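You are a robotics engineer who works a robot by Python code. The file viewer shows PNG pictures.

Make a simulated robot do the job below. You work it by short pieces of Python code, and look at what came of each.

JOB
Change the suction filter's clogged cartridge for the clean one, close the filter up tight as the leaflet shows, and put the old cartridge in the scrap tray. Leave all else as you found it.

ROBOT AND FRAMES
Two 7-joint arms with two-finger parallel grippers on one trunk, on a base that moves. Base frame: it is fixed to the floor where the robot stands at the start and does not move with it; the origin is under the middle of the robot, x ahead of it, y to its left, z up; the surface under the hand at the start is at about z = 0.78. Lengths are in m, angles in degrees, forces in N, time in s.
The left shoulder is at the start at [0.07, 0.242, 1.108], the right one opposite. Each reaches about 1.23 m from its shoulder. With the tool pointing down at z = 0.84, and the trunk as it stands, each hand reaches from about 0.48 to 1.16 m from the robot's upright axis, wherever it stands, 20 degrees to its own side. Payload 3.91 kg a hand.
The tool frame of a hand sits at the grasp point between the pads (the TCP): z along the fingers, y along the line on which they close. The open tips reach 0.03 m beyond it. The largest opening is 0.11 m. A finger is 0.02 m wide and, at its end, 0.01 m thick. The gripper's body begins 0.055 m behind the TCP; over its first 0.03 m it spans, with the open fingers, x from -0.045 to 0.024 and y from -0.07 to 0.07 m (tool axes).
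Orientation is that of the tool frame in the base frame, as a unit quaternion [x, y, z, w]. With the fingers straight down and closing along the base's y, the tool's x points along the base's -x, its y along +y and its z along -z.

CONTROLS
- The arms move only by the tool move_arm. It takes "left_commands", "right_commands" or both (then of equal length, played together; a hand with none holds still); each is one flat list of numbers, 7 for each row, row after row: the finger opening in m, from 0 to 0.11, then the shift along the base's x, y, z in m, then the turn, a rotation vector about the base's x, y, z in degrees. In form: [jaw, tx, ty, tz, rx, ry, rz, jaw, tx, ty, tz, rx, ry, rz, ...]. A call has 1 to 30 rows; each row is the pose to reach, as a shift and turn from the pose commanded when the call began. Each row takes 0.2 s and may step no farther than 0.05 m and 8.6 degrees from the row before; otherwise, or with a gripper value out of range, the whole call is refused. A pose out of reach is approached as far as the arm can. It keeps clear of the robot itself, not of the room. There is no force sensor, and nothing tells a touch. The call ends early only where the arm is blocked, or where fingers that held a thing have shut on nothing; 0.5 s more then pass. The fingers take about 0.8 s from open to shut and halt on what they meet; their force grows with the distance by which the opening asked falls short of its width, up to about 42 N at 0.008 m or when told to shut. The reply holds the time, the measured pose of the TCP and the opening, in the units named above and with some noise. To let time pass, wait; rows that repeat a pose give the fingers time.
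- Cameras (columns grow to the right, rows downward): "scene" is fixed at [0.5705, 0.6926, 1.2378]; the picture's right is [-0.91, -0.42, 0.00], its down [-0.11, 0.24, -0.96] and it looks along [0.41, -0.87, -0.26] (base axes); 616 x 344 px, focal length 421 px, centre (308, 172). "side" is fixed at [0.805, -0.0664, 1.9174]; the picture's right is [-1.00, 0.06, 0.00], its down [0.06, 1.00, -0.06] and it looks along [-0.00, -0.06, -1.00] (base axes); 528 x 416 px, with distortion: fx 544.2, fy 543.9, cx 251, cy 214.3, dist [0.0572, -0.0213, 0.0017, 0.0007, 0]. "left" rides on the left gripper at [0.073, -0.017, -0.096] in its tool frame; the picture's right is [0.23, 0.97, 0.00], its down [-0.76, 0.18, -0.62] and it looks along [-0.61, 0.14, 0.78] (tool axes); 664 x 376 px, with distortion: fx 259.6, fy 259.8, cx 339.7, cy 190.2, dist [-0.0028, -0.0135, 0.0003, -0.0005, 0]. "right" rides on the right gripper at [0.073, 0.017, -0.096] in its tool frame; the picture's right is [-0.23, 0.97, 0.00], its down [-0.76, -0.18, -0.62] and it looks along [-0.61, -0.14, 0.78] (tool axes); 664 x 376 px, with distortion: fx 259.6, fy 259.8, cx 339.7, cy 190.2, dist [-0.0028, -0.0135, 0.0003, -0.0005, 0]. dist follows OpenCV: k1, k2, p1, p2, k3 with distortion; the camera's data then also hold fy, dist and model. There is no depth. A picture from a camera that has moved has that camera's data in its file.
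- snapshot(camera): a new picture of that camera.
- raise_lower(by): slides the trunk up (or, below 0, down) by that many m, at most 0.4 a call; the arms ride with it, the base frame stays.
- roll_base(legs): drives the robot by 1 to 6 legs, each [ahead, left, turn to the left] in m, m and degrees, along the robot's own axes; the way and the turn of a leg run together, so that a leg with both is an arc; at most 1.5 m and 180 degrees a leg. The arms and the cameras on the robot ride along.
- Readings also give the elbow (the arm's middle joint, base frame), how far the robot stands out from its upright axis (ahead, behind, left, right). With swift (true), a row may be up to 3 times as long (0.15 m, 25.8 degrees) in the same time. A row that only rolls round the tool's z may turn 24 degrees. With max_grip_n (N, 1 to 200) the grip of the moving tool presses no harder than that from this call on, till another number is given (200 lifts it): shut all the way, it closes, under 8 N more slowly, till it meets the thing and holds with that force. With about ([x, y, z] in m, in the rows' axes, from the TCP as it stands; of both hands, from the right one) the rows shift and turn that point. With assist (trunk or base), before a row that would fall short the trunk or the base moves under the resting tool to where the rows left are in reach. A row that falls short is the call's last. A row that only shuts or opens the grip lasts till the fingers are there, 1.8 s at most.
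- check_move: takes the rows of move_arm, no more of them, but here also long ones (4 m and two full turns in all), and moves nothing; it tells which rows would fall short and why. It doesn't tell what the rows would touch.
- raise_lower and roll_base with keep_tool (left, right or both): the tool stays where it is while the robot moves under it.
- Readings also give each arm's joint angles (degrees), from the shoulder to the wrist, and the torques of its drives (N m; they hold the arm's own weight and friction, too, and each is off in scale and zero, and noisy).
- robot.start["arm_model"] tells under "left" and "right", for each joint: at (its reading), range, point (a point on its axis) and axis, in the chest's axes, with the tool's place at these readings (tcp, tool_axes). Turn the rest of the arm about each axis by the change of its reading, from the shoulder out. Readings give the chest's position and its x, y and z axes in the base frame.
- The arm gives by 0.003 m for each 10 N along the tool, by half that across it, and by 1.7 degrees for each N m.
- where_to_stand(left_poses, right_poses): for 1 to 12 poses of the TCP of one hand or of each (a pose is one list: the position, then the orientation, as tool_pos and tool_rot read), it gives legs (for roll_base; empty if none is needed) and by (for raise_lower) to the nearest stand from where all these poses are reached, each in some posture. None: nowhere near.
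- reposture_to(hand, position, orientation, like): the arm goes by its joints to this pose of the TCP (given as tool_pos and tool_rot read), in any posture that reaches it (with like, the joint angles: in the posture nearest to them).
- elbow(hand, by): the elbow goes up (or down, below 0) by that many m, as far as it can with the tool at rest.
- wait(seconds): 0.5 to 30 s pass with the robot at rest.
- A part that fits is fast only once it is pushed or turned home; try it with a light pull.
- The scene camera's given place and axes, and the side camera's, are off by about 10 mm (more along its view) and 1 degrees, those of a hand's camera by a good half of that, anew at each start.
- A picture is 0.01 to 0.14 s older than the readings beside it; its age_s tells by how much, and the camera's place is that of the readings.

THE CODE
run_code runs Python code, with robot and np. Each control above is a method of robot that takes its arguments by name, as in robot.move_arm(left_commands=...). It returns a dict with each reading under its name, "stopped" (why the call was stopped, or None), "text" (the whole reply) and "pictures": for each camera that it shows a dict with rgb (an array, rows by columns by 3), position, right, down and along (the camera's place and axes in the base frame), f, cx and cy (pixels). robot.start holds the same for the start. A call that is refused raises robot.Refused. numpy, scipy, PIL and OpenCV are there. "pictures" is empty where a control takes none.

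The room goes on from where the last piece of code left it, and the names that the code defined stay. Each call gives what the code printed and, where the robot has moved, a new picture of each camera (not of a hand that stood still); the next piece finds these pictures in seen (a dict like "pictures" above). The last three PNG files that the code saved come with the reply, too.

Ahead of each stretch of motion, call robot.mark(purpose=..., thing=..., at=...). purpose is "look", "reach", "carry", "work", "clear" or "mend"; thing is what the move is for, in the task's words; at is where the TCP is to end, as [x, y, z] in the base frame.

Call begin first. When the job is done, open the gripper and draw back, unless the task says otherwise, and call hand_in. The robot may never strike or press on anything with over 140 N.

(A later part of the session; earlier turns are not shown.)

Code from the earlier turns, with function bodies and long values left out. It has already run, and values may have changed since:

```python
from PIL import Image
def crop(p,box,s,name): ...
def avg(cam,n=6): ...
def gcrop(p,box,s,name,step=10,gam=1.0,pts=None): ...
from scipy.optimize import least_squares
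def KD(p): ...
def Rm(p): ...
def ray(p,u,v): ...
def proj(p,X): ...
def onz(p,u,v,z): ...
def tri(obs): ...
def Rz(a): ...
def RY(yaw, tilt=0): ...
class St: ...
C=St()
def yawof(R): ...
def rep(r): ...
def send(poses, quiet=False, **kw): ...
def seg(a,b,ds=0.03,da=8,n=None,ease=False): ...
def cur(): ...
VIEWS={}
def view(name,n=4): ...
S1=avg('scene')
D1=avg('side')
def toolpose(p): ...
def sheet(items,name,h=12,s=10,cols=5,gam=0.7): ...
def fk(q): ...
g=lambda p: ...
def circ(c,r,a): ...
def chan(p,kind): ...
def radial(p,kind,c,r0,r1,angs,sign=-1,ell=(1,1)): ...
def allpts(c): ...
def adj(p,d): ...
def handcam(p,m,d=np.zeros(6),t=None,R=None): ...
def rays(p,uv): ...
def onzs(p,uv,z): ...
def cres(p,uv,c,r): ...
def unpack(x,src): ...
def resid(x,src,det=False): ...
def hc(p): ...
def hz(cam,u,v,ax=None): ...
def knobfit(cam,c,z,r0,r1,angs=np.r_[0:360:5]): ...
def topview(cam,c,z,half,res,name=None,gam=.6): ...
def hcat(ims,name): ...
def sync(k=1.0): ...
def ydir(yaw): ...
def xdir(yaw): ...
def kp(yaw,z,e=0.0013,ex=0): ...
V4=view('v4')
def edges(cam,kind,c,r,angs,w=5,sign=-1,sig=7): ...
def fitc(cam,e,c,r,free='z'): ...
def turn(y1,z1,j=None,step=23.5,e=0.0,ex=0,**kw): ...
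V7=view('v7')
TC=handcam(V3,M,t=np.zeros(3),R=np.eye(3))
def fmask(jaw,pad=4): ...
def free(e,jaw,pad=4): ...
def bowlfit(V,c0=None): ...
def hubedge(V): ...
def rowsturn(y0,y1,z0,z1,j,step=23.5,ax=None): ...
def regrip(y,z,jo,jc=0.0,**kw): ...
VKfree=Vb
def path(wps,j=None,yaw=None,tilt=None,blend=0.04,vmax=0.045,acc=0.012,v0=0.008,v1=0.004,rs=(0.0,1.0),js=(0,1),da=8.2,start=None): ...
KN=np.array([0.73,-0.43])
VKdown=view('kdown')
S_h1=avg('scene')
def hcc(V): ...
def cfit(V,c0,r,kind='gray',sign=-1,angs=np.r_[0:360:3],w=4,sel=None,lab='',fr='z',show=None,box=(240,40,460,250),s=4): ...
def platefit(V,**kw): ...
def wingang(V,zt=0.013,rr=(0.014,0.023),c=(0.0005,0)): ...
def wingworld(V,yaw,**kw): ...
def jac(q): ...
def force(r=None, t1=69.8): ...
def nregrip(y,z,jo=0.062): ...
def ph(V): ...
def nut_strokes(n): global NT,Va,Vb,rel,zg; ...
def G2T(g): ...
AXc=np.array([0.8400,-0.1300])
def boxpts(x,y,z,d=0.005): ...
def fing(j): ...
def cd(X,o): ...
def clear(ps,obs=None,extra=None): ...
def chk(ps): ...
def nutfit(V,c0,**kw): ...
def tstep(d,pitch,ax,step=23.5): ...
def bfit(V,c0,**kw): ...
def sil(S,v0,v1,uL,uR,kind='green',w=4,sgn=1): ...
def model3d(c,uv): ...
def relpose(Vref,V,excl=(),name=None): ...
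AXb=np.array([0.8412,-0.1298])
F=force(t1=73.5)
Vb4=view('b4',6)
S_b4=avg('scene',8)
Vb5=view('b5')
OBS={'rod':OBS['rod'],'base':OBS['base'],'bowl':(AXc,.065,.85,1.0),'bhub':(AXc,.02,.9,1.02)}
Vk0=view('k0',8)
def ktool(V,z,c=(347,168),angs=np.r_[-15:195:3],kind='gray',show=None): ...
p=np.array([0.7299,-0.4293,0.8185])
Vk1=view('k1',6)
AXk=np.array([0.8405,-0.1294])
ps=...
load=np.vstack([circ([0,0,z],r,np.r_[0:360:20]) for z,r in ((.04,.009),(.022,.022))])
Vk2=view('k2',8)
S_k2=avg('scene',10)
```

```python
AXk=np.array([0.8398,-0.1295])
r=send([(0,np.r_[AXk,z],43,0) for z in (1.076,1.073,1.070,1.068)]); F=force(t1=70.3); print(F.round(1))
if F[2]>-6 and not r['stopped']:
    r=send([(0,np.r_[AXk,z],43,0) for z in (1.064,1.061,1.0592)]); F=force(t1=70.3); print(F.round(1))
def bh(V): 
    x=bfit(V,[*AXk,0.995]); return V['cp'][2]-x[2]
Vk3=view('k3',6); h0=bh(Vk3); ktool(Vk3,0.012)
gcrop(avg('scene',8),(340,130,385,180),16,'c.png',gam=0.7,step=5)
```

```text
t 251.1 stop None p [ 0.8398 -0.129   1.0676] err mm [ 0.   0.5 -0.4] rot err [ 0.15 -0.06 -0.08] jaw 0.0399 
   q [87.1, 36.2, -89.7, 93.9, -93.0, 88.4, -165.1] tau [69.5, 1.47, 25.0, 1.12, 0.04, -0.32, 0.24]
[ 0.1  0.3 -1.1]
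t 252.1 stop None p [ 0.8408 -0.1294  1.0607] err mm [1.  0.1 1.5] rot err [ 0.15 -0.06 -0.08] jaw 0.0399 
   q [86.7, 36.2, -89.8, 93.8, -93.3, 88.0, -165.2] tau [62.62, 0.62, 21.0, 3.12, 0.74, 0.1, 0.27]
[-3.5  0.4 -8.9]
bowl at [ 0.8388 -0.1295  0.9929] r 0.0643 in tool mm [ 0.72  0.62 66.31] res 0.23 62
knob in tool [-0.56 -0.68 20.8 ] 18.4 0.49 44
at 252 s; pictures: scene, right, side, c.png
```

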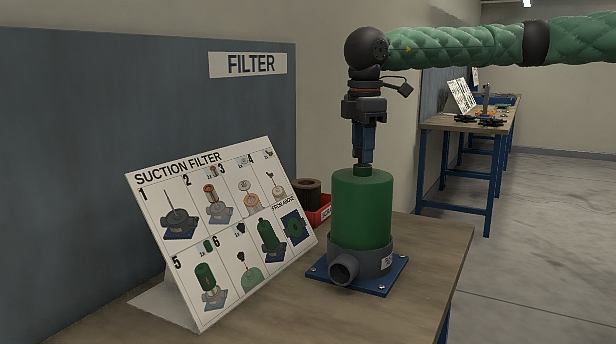

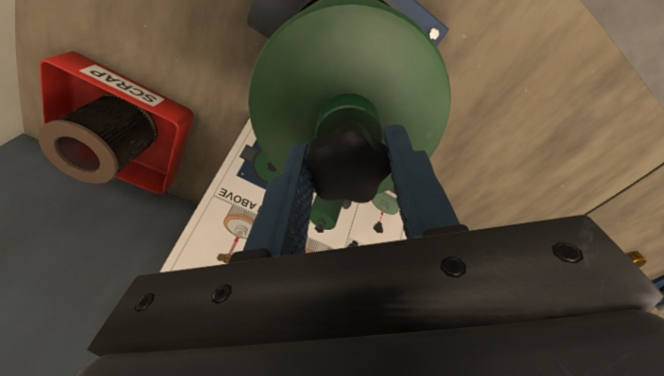

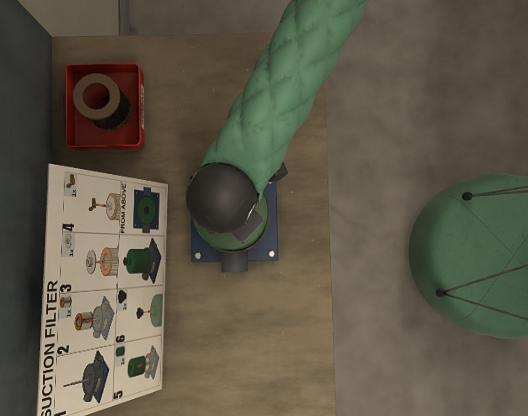

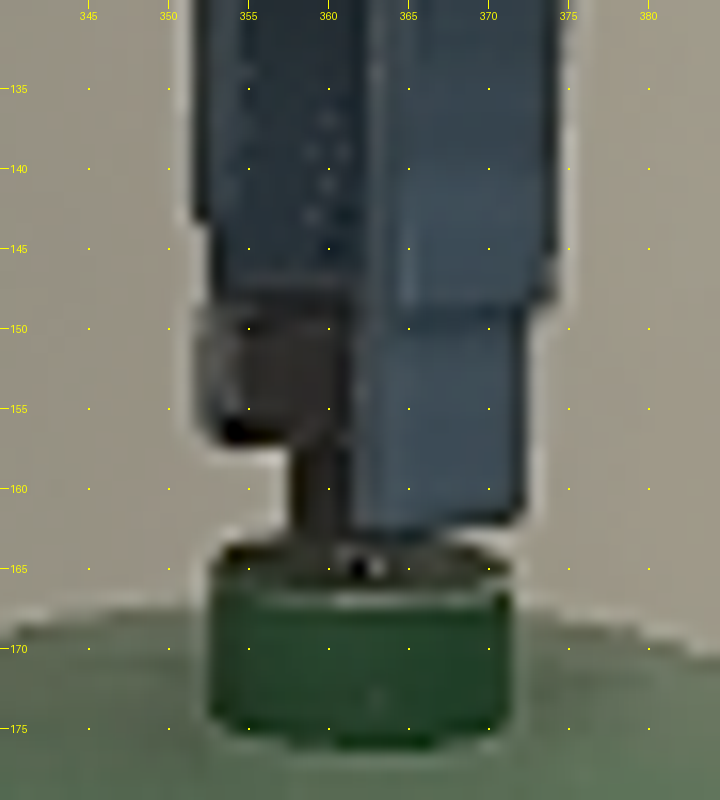

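```python
AXk=np.array([0.8402,-0.1294])
robot.mark(purpose='work',thing="filter's knob",at=[*AXk,1.059])
r=send(rowsturn(43,-285,1.0596,1.059,0,ax=AXk)); print(force(t1=70.3).round(1)); Vk4=view('k4'); h1=bh(Vk4); print('sink',(h0-h1)*1e3); KT2=328
zg=1.0595
if h0-h1>0.0005 and abs(r['right_joint torques'][6]-.18)<.2:
    for k in range(2):
        robot.mark(purpose='work',thing="filter's knob",at=[*AXk,zg-.0009])
        regrip(43,zg,0.056); Va=view('ka'); ha=bh(Va)
        r=send(rowsturn(43,-285,zg,zg-.0009,0,ax=AXk)); Vb=view('kb'); hb=bh(Vb); KT2+=328; zg-=.0009
        print('== total',KT2,'sink',round((ha-hb)*1e3,2),force(t1=70.3).round(1)); ktool(Va,.012); ktool(Vb,.012)
        if r['stopped'] or abs(r['right_joint torques'][6]-.18)>.2: break
gcrop(avg('scene',8),(340,130,385,180),16,'c.png',gam=0.7,step=5)
```

```text
t 255.3 stop None p [ 0.8393 -0.129   1.0604] err mm [-0.9  0.4  1.4] rot err [ 0.16 -0.02  0.21] jaw 0.0399 
   q [81.4, 35.8, -82.4, 93.8, -97.3, 92.6, 162.1] tau [65.13, 1.77, 22.45, 2.34, 0.27, -0.32, 0.13]
[-0.7  0.8 -6.6]
bowl at [ 0.8397 -0.129   0.9935] r 0.0643 in tool mm [-0.27  0.54 65.49] res 0.2 62
sink 0.8243370372094105
t 260.0 stop None p [ 0.8402 -0.1292  1.0599] err mm [-0.1  0.1  0.4] rot err [-0.08  0.21 -0.08] jaw 0.0404 
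   q [87.0, 36.0, -90.2, 93.7, -93.0, 88.0, -165.2] tau [70.9, 1.19, 25.72, 1.91, 0.27, -0.37, 0.15]
bowl at [ 0.8393 -0.1295  0.9945] r 0.0643 in tool mm [ 0.85  0.5  65.03] res 0.13 61
t 263.3 stop None p [ 0.8391 -0.1285  1.0579] err mm [-1.1  0.9 -0.7] rot err [-0.23  0.11 -0.11] jaw 0.0404 
   q [81.4, 35.8, -82.7, 93.8, -97.3, 92.6, 162.4] tau [70.57, 2.77, 25.76, 2.83, 0.28, -0.38, 0.15]
bowl at [ 0.8397 -0.1293  0.9945] r 0.0643 in tool mm [ 0.07  0.54 64.07] res 0.24 62
== total 656 sink 0.97 [-0.7  1.1  0.6]
knob in tool [-1.72 -0.39 20.03] 59.2 0.78 52
knob in tool [-1.46 -0.58 20.19] 58.0 0.39 53
t 268.0 stop None p [ 0.8393 -0.1295  1.0571] err mm [-1.  -0.2 -1.5] rot err [-0.11 -0.04 -0.18] jaw 0.0411 
   q [86.5, 36.1, -89.8, 93.7, -93.5, 88.0, -165.1] tau [68.12, -0.28, 23.41, 1.83, 0.3, -0.44, 0.21]
bowl at [ 0.8393 -0.1292  0.9947] r 0.0643 in tool mm [ 0.65  0.72 63.86] res 0.2 62
t 271.3 stop None p [ 0.8392 -0.1287  1.0567] err mm [-1.   0.7 -1. ] rot err [-0.07  0.09 -0.02] jaw 0.0411 
   q [81.5, 35.9, -82.9, 93.8, -97.2, 92.2, 162.3] tau [67.66, 4.33, 23.96, 1.25, -0.28, -0.16, 0.1]
bowl at [ 0.8396 -0.1291  0.9948] r 0.0643 in tool mm [-0.12  0.66 62.93] res 0.18 60
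== total 984 sink 0.93 [ 1.  -1.2 -3.8]
knob in tool [-1.27 -0.68 20.8 ] 25.8 0.42 42
knob in tool [-1.99 -0.64 20.34] 24.9 0.52 42
at 271 s; pictures: scene, right, side, c.png
```

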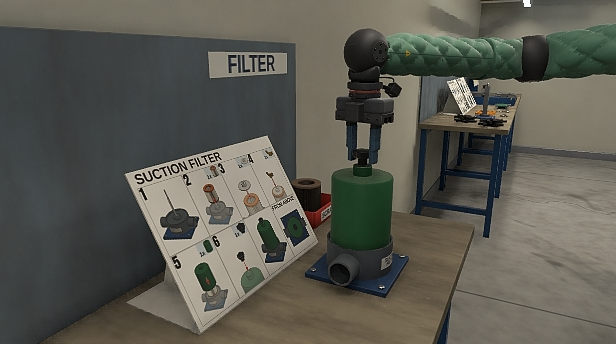

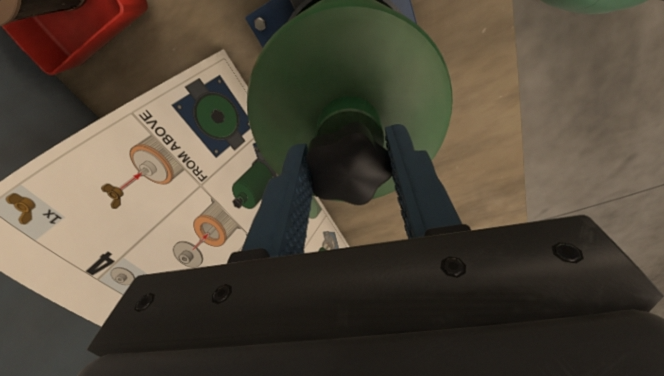

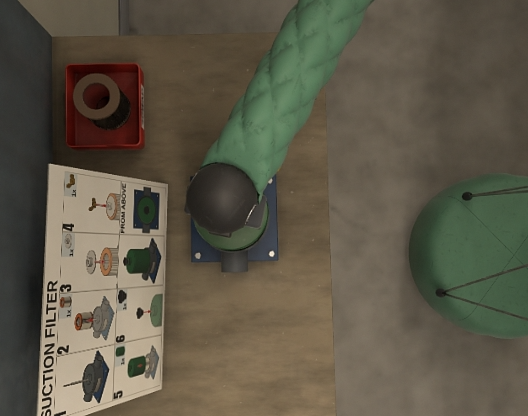

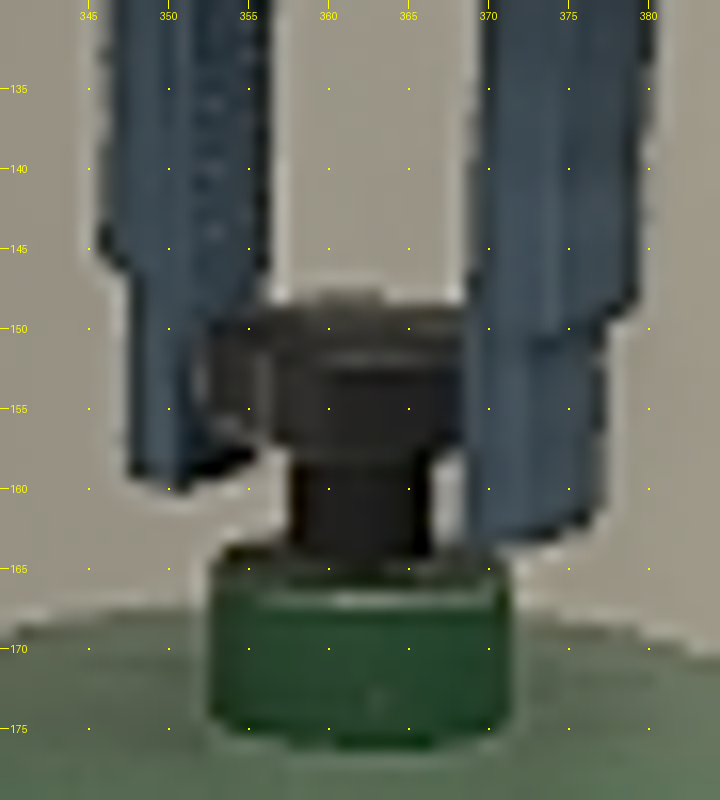

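```python
zg=1.058; tight=False
for y0,steps in ((31,(270,46)),(39,(46,)*7)):
    robot.mark(purpose='work',thing="filter's knob",at=[*AXk,zg-.0009])
    regrip(y0,zg,0.056); Va=view('ka'); ha=bh(Va); a0=ktool(Va,.012)
    for d in steps:
        r,t7,er=tstep(d,0.001,AXk); KT2+=d; print('total',KT2)
        if t7>0.18 or er>0.7 or r['stopped']: tight=True; break
    Vb=view('kb'); hb=bh(Vb); ktool(Vb,.012); print('sink',(ha-hb)*1e3); zg-=.0006
    if tight: break
gcrop(avg('scene',8),(340,130,385,180),14,'c.png',gam=0.7,step=5); gcrop(Va,(280,95,420,225),4,'a.png',gam=.5); gcrop(Vb,(280,95,420,225),4,'b.png',gam=.5)
```

```text
t 275.9 stop None p [ 0.8393 -0.1292  1.0569] err mm [-1.   0.1 -1.1] rot err [-0.14  0.08 -0.04] jaw 0.0397 
   q [86.3, 36.1, -89.7, 93.8, -93.7, 88.1, -153.3] tau [70.08, 0.41, 25.66, 1.93, 0.32, -0.43, 0.12]
bowl at [ 0.8396 -0.1289  0.9949] r 0.0643 in tool mm [ 0.4   0.72 63.05] res 0.12 62
knob in tool [-1.95 -0.66 20.3 ] 53.8 1.29 52
yaw -239.0 t7 0.01 lag -0.18 jaw 0.0397 F [-2.3  3.2 -2. ] None total 1254
yaw -285.0 t7 -0.02 lag -0.11 jaw 0.0397 F [-0.7  1.1  0.1] None total 1300
bowl at [ 0.8396 -0.1287  0.9949] r 0.0643 in tool mm [-0.56  0.76 62.23] res 0.24 63
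knob in tool [-2.11 -0.58 20.29] 53.8 0.36 50
sink 0.8231274037955316
t 284.4 stop None p [ 0.8403 -0.13    1.0562] err mm [ 0.  -0.7 -1.2] rot err [ 0.04 -0.11  0.15] jaw 0.0397 
   q [86.6, 36.2, -90.2, 93.9, -93.5, 87.6, -161.4] tau [69.42, 1.49, 24.74, 3.07, 0.85, 0.06, 0.11]
bowl at [ 0.8394 -0.1291  0.9951] r 0.0643 in tool mm [ 0.59  0.72 62.33] res 0.13 63
knob in tool [-1.44 -0.61 20.61] 18.7 0.58 42
yaw -7.0 t7 0.03 lag -0.22 jaw 0.0397 F [-2.7  3.1 -1.8] None total 1346
yaw -53.0 t7 0.01 lag 0.02 jaw 0.0397 F [-3.   2.8 -1. ] None total 1392
yaw -99.0 t7 0.09 lag 0.24 jaw 0.0397 F [ 0.2  2.7 -2.5] None total 1438
yaw -145.0 t7 0.76 lag 1.36 jaw 0.0397 F [1.4 3.1 0.7] None total 1484
bowl at [ 0.8397 -0.1286  0.9949] r 0.0643 in tool mm [ 0.03 -0.97 61.99] res 0.16 62
knob in tool [-2.35 -0.55 20.08] 17.8 0.18 43
sink 0.3406469696957126
at 288 s; pictures: scene, right, side, c.png, a.png, b.png
```

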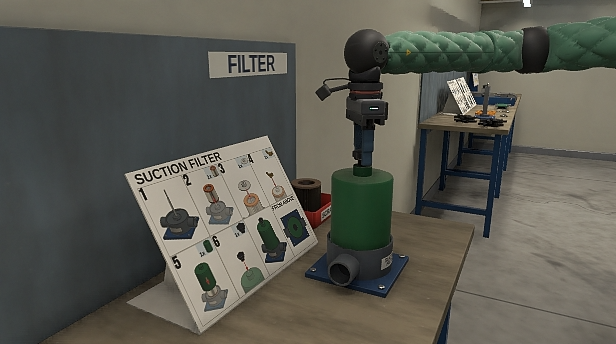

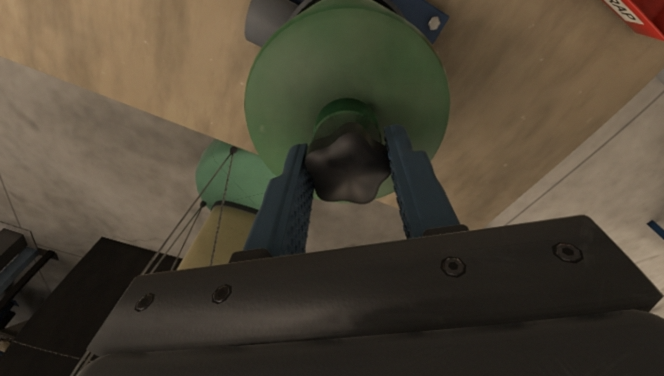

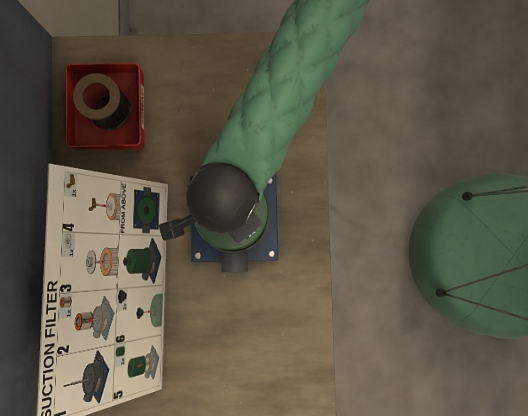

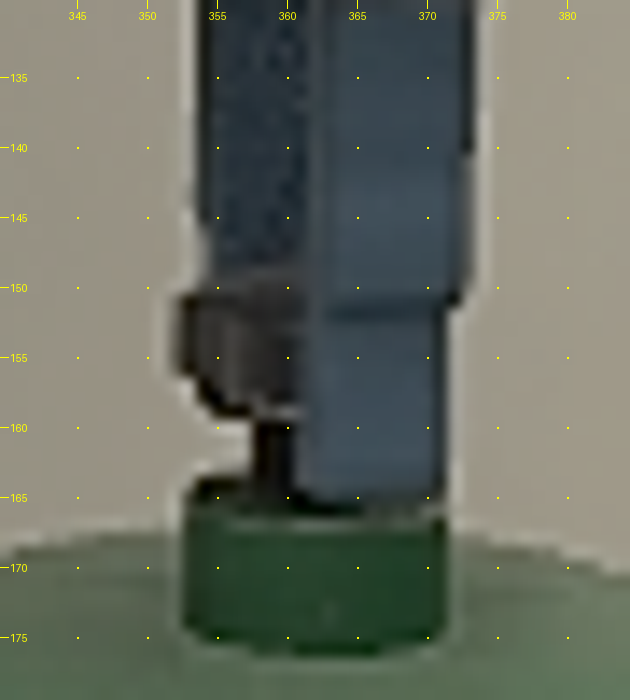

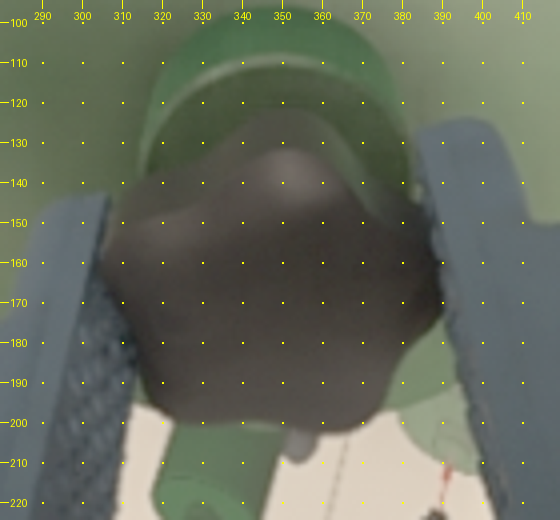

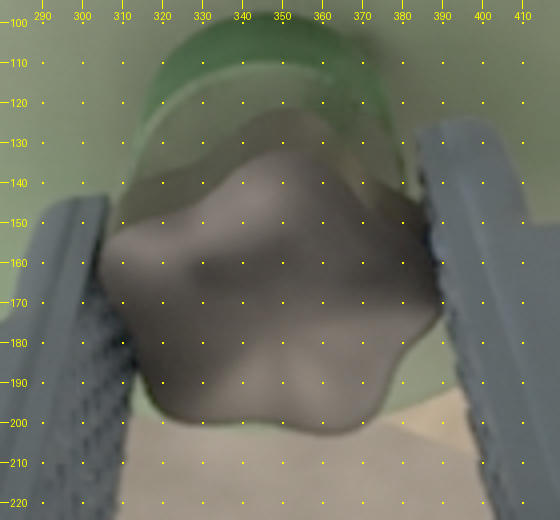

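```python
r,t7,er=tstep(13,0.001,AXk); Vb=view('kb'); ktool(Vb,.012)
```

```text
yaw -158.0 t7 1.06 lag 1.9 jaw 0.0397 F [-0.2  6.3 -1.4] None knob in tool [-2.24 -0.54 20.19] 17.5 0.22 43
at 288 s; pictures: scene, right, side
```

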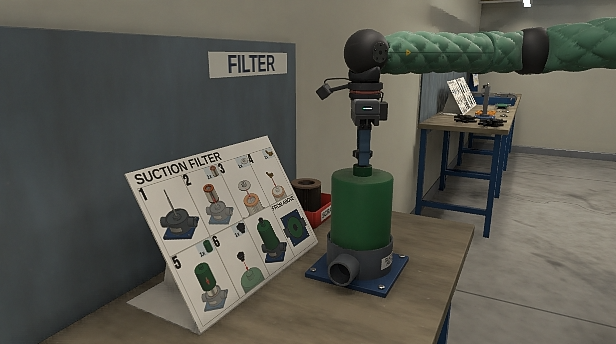

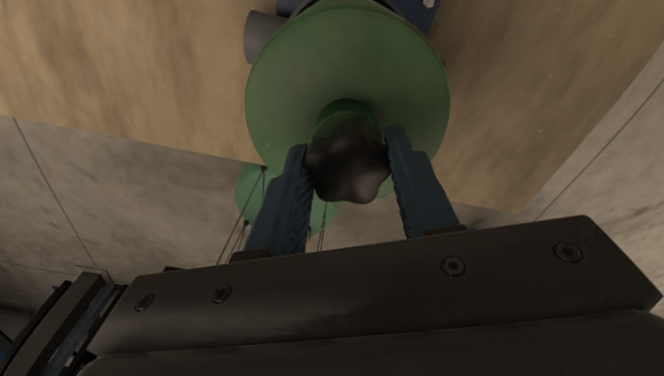

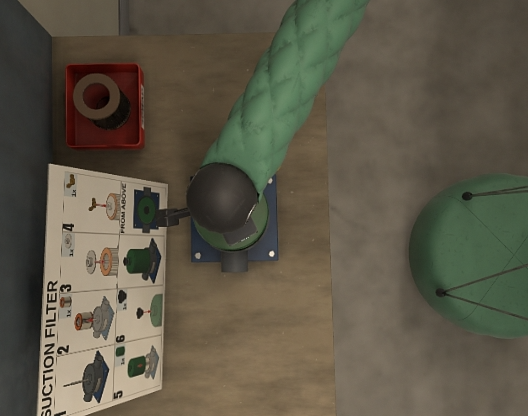

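```python
END=[0.66,-0.33,1.19]
robot.mark(purpose='clear',thing="filter's knob",at=END)
first=(0.065,C.p.copy(),C.yaw,0)
send([first]+path([[*AXk,1.16],END],j=0.11,blend=[.05],start=first,js=(0,.5)))
SF=avg('scene',8);DF=avg('side',8)
gcrop(SF,(280,135,470,344),5,'a.png',gam=0.7); gcrop(S1,(280,135,470,344),5,'b.png',gam=0.7)
hcat([Image.fromarray(D1['rgb']),Image.fromarray(DF['rgb'])],'c.png')
```

```text
t 292.2 stop None p [ 0.6591 -0.3293  1.1884] err mm [-0.9  0.7 -1.6] rot err [-0.07 -0.25 -0.1 ] jaw 0.1096 
   q [89.9, 64.3, -80.0, 119.7, -85.8, 98.3, 33.7] tau [47.78, 1.0, 22.75, -1.41, 0.01, -0.2, 0.18]
at 292 s; pictures: scene, right, side, a.png, b.png, c.png
```

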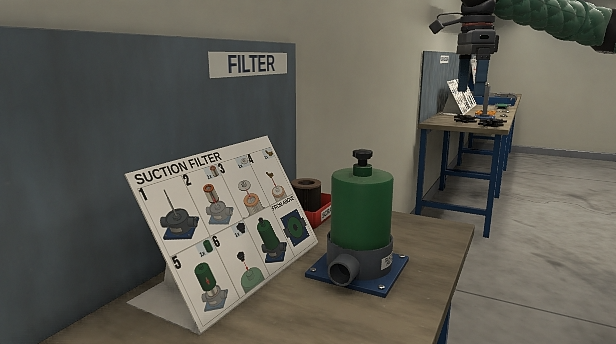

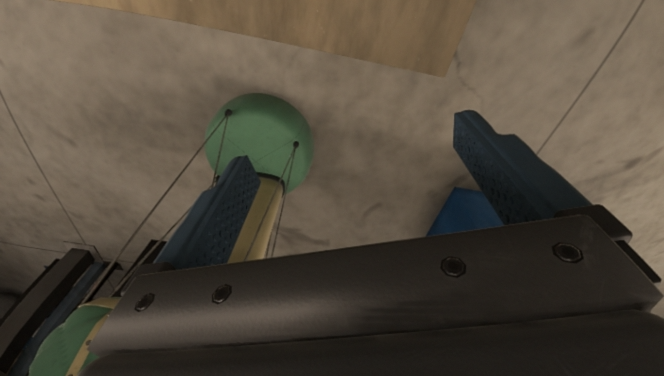

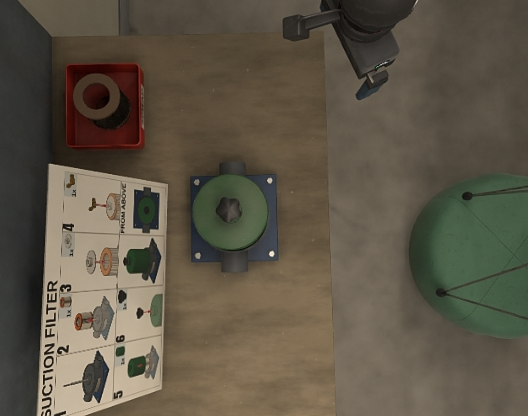

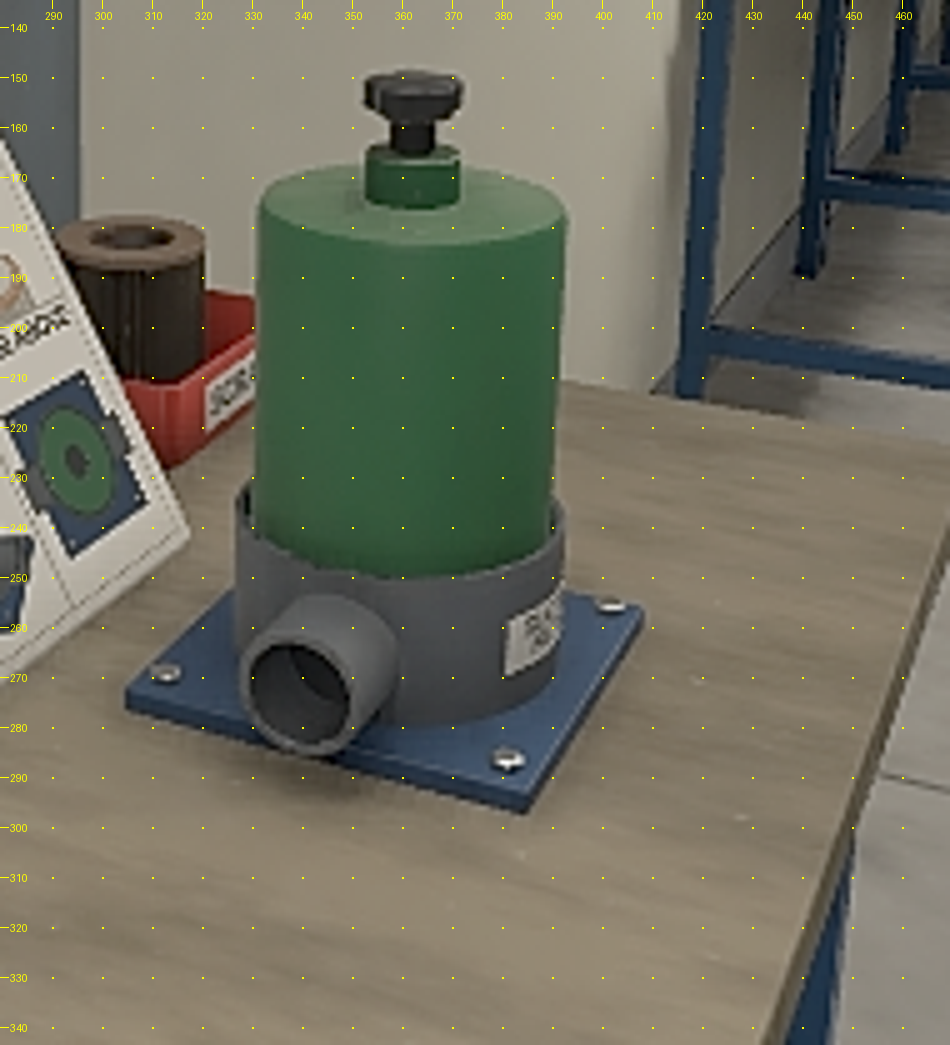

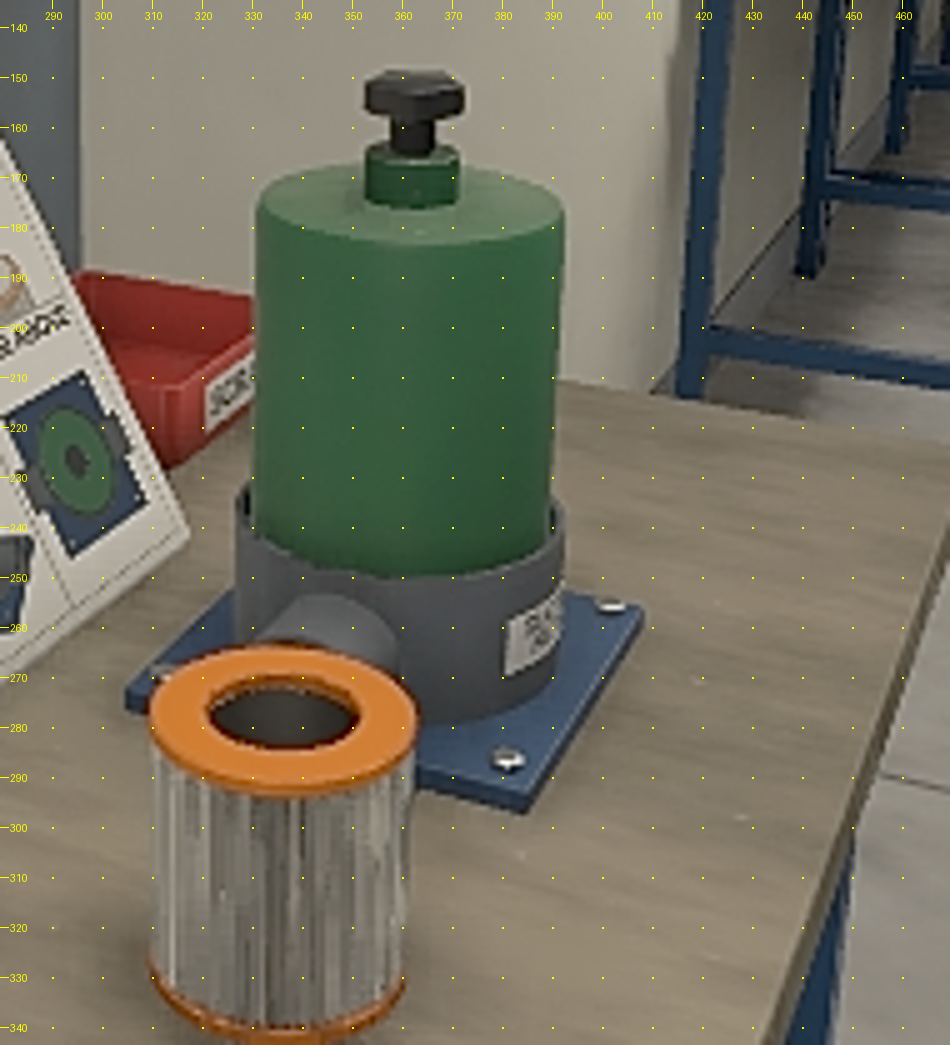

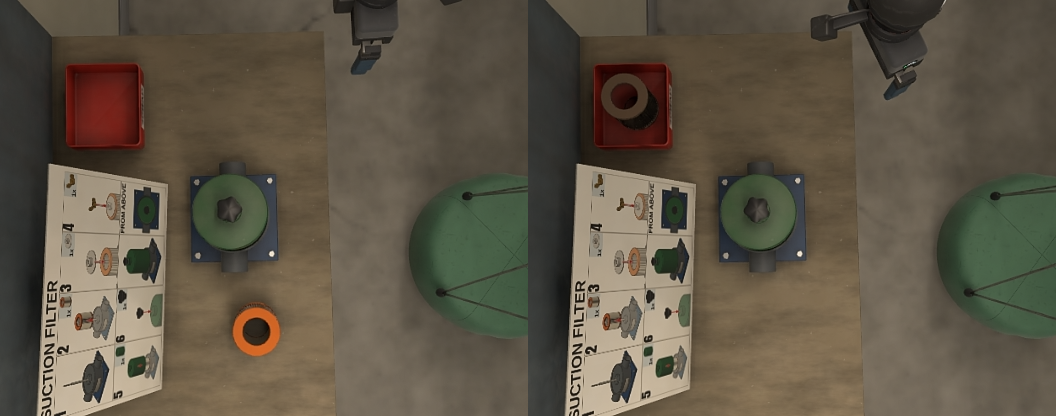

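Request:
hand_in()

```text
Handed in.
```

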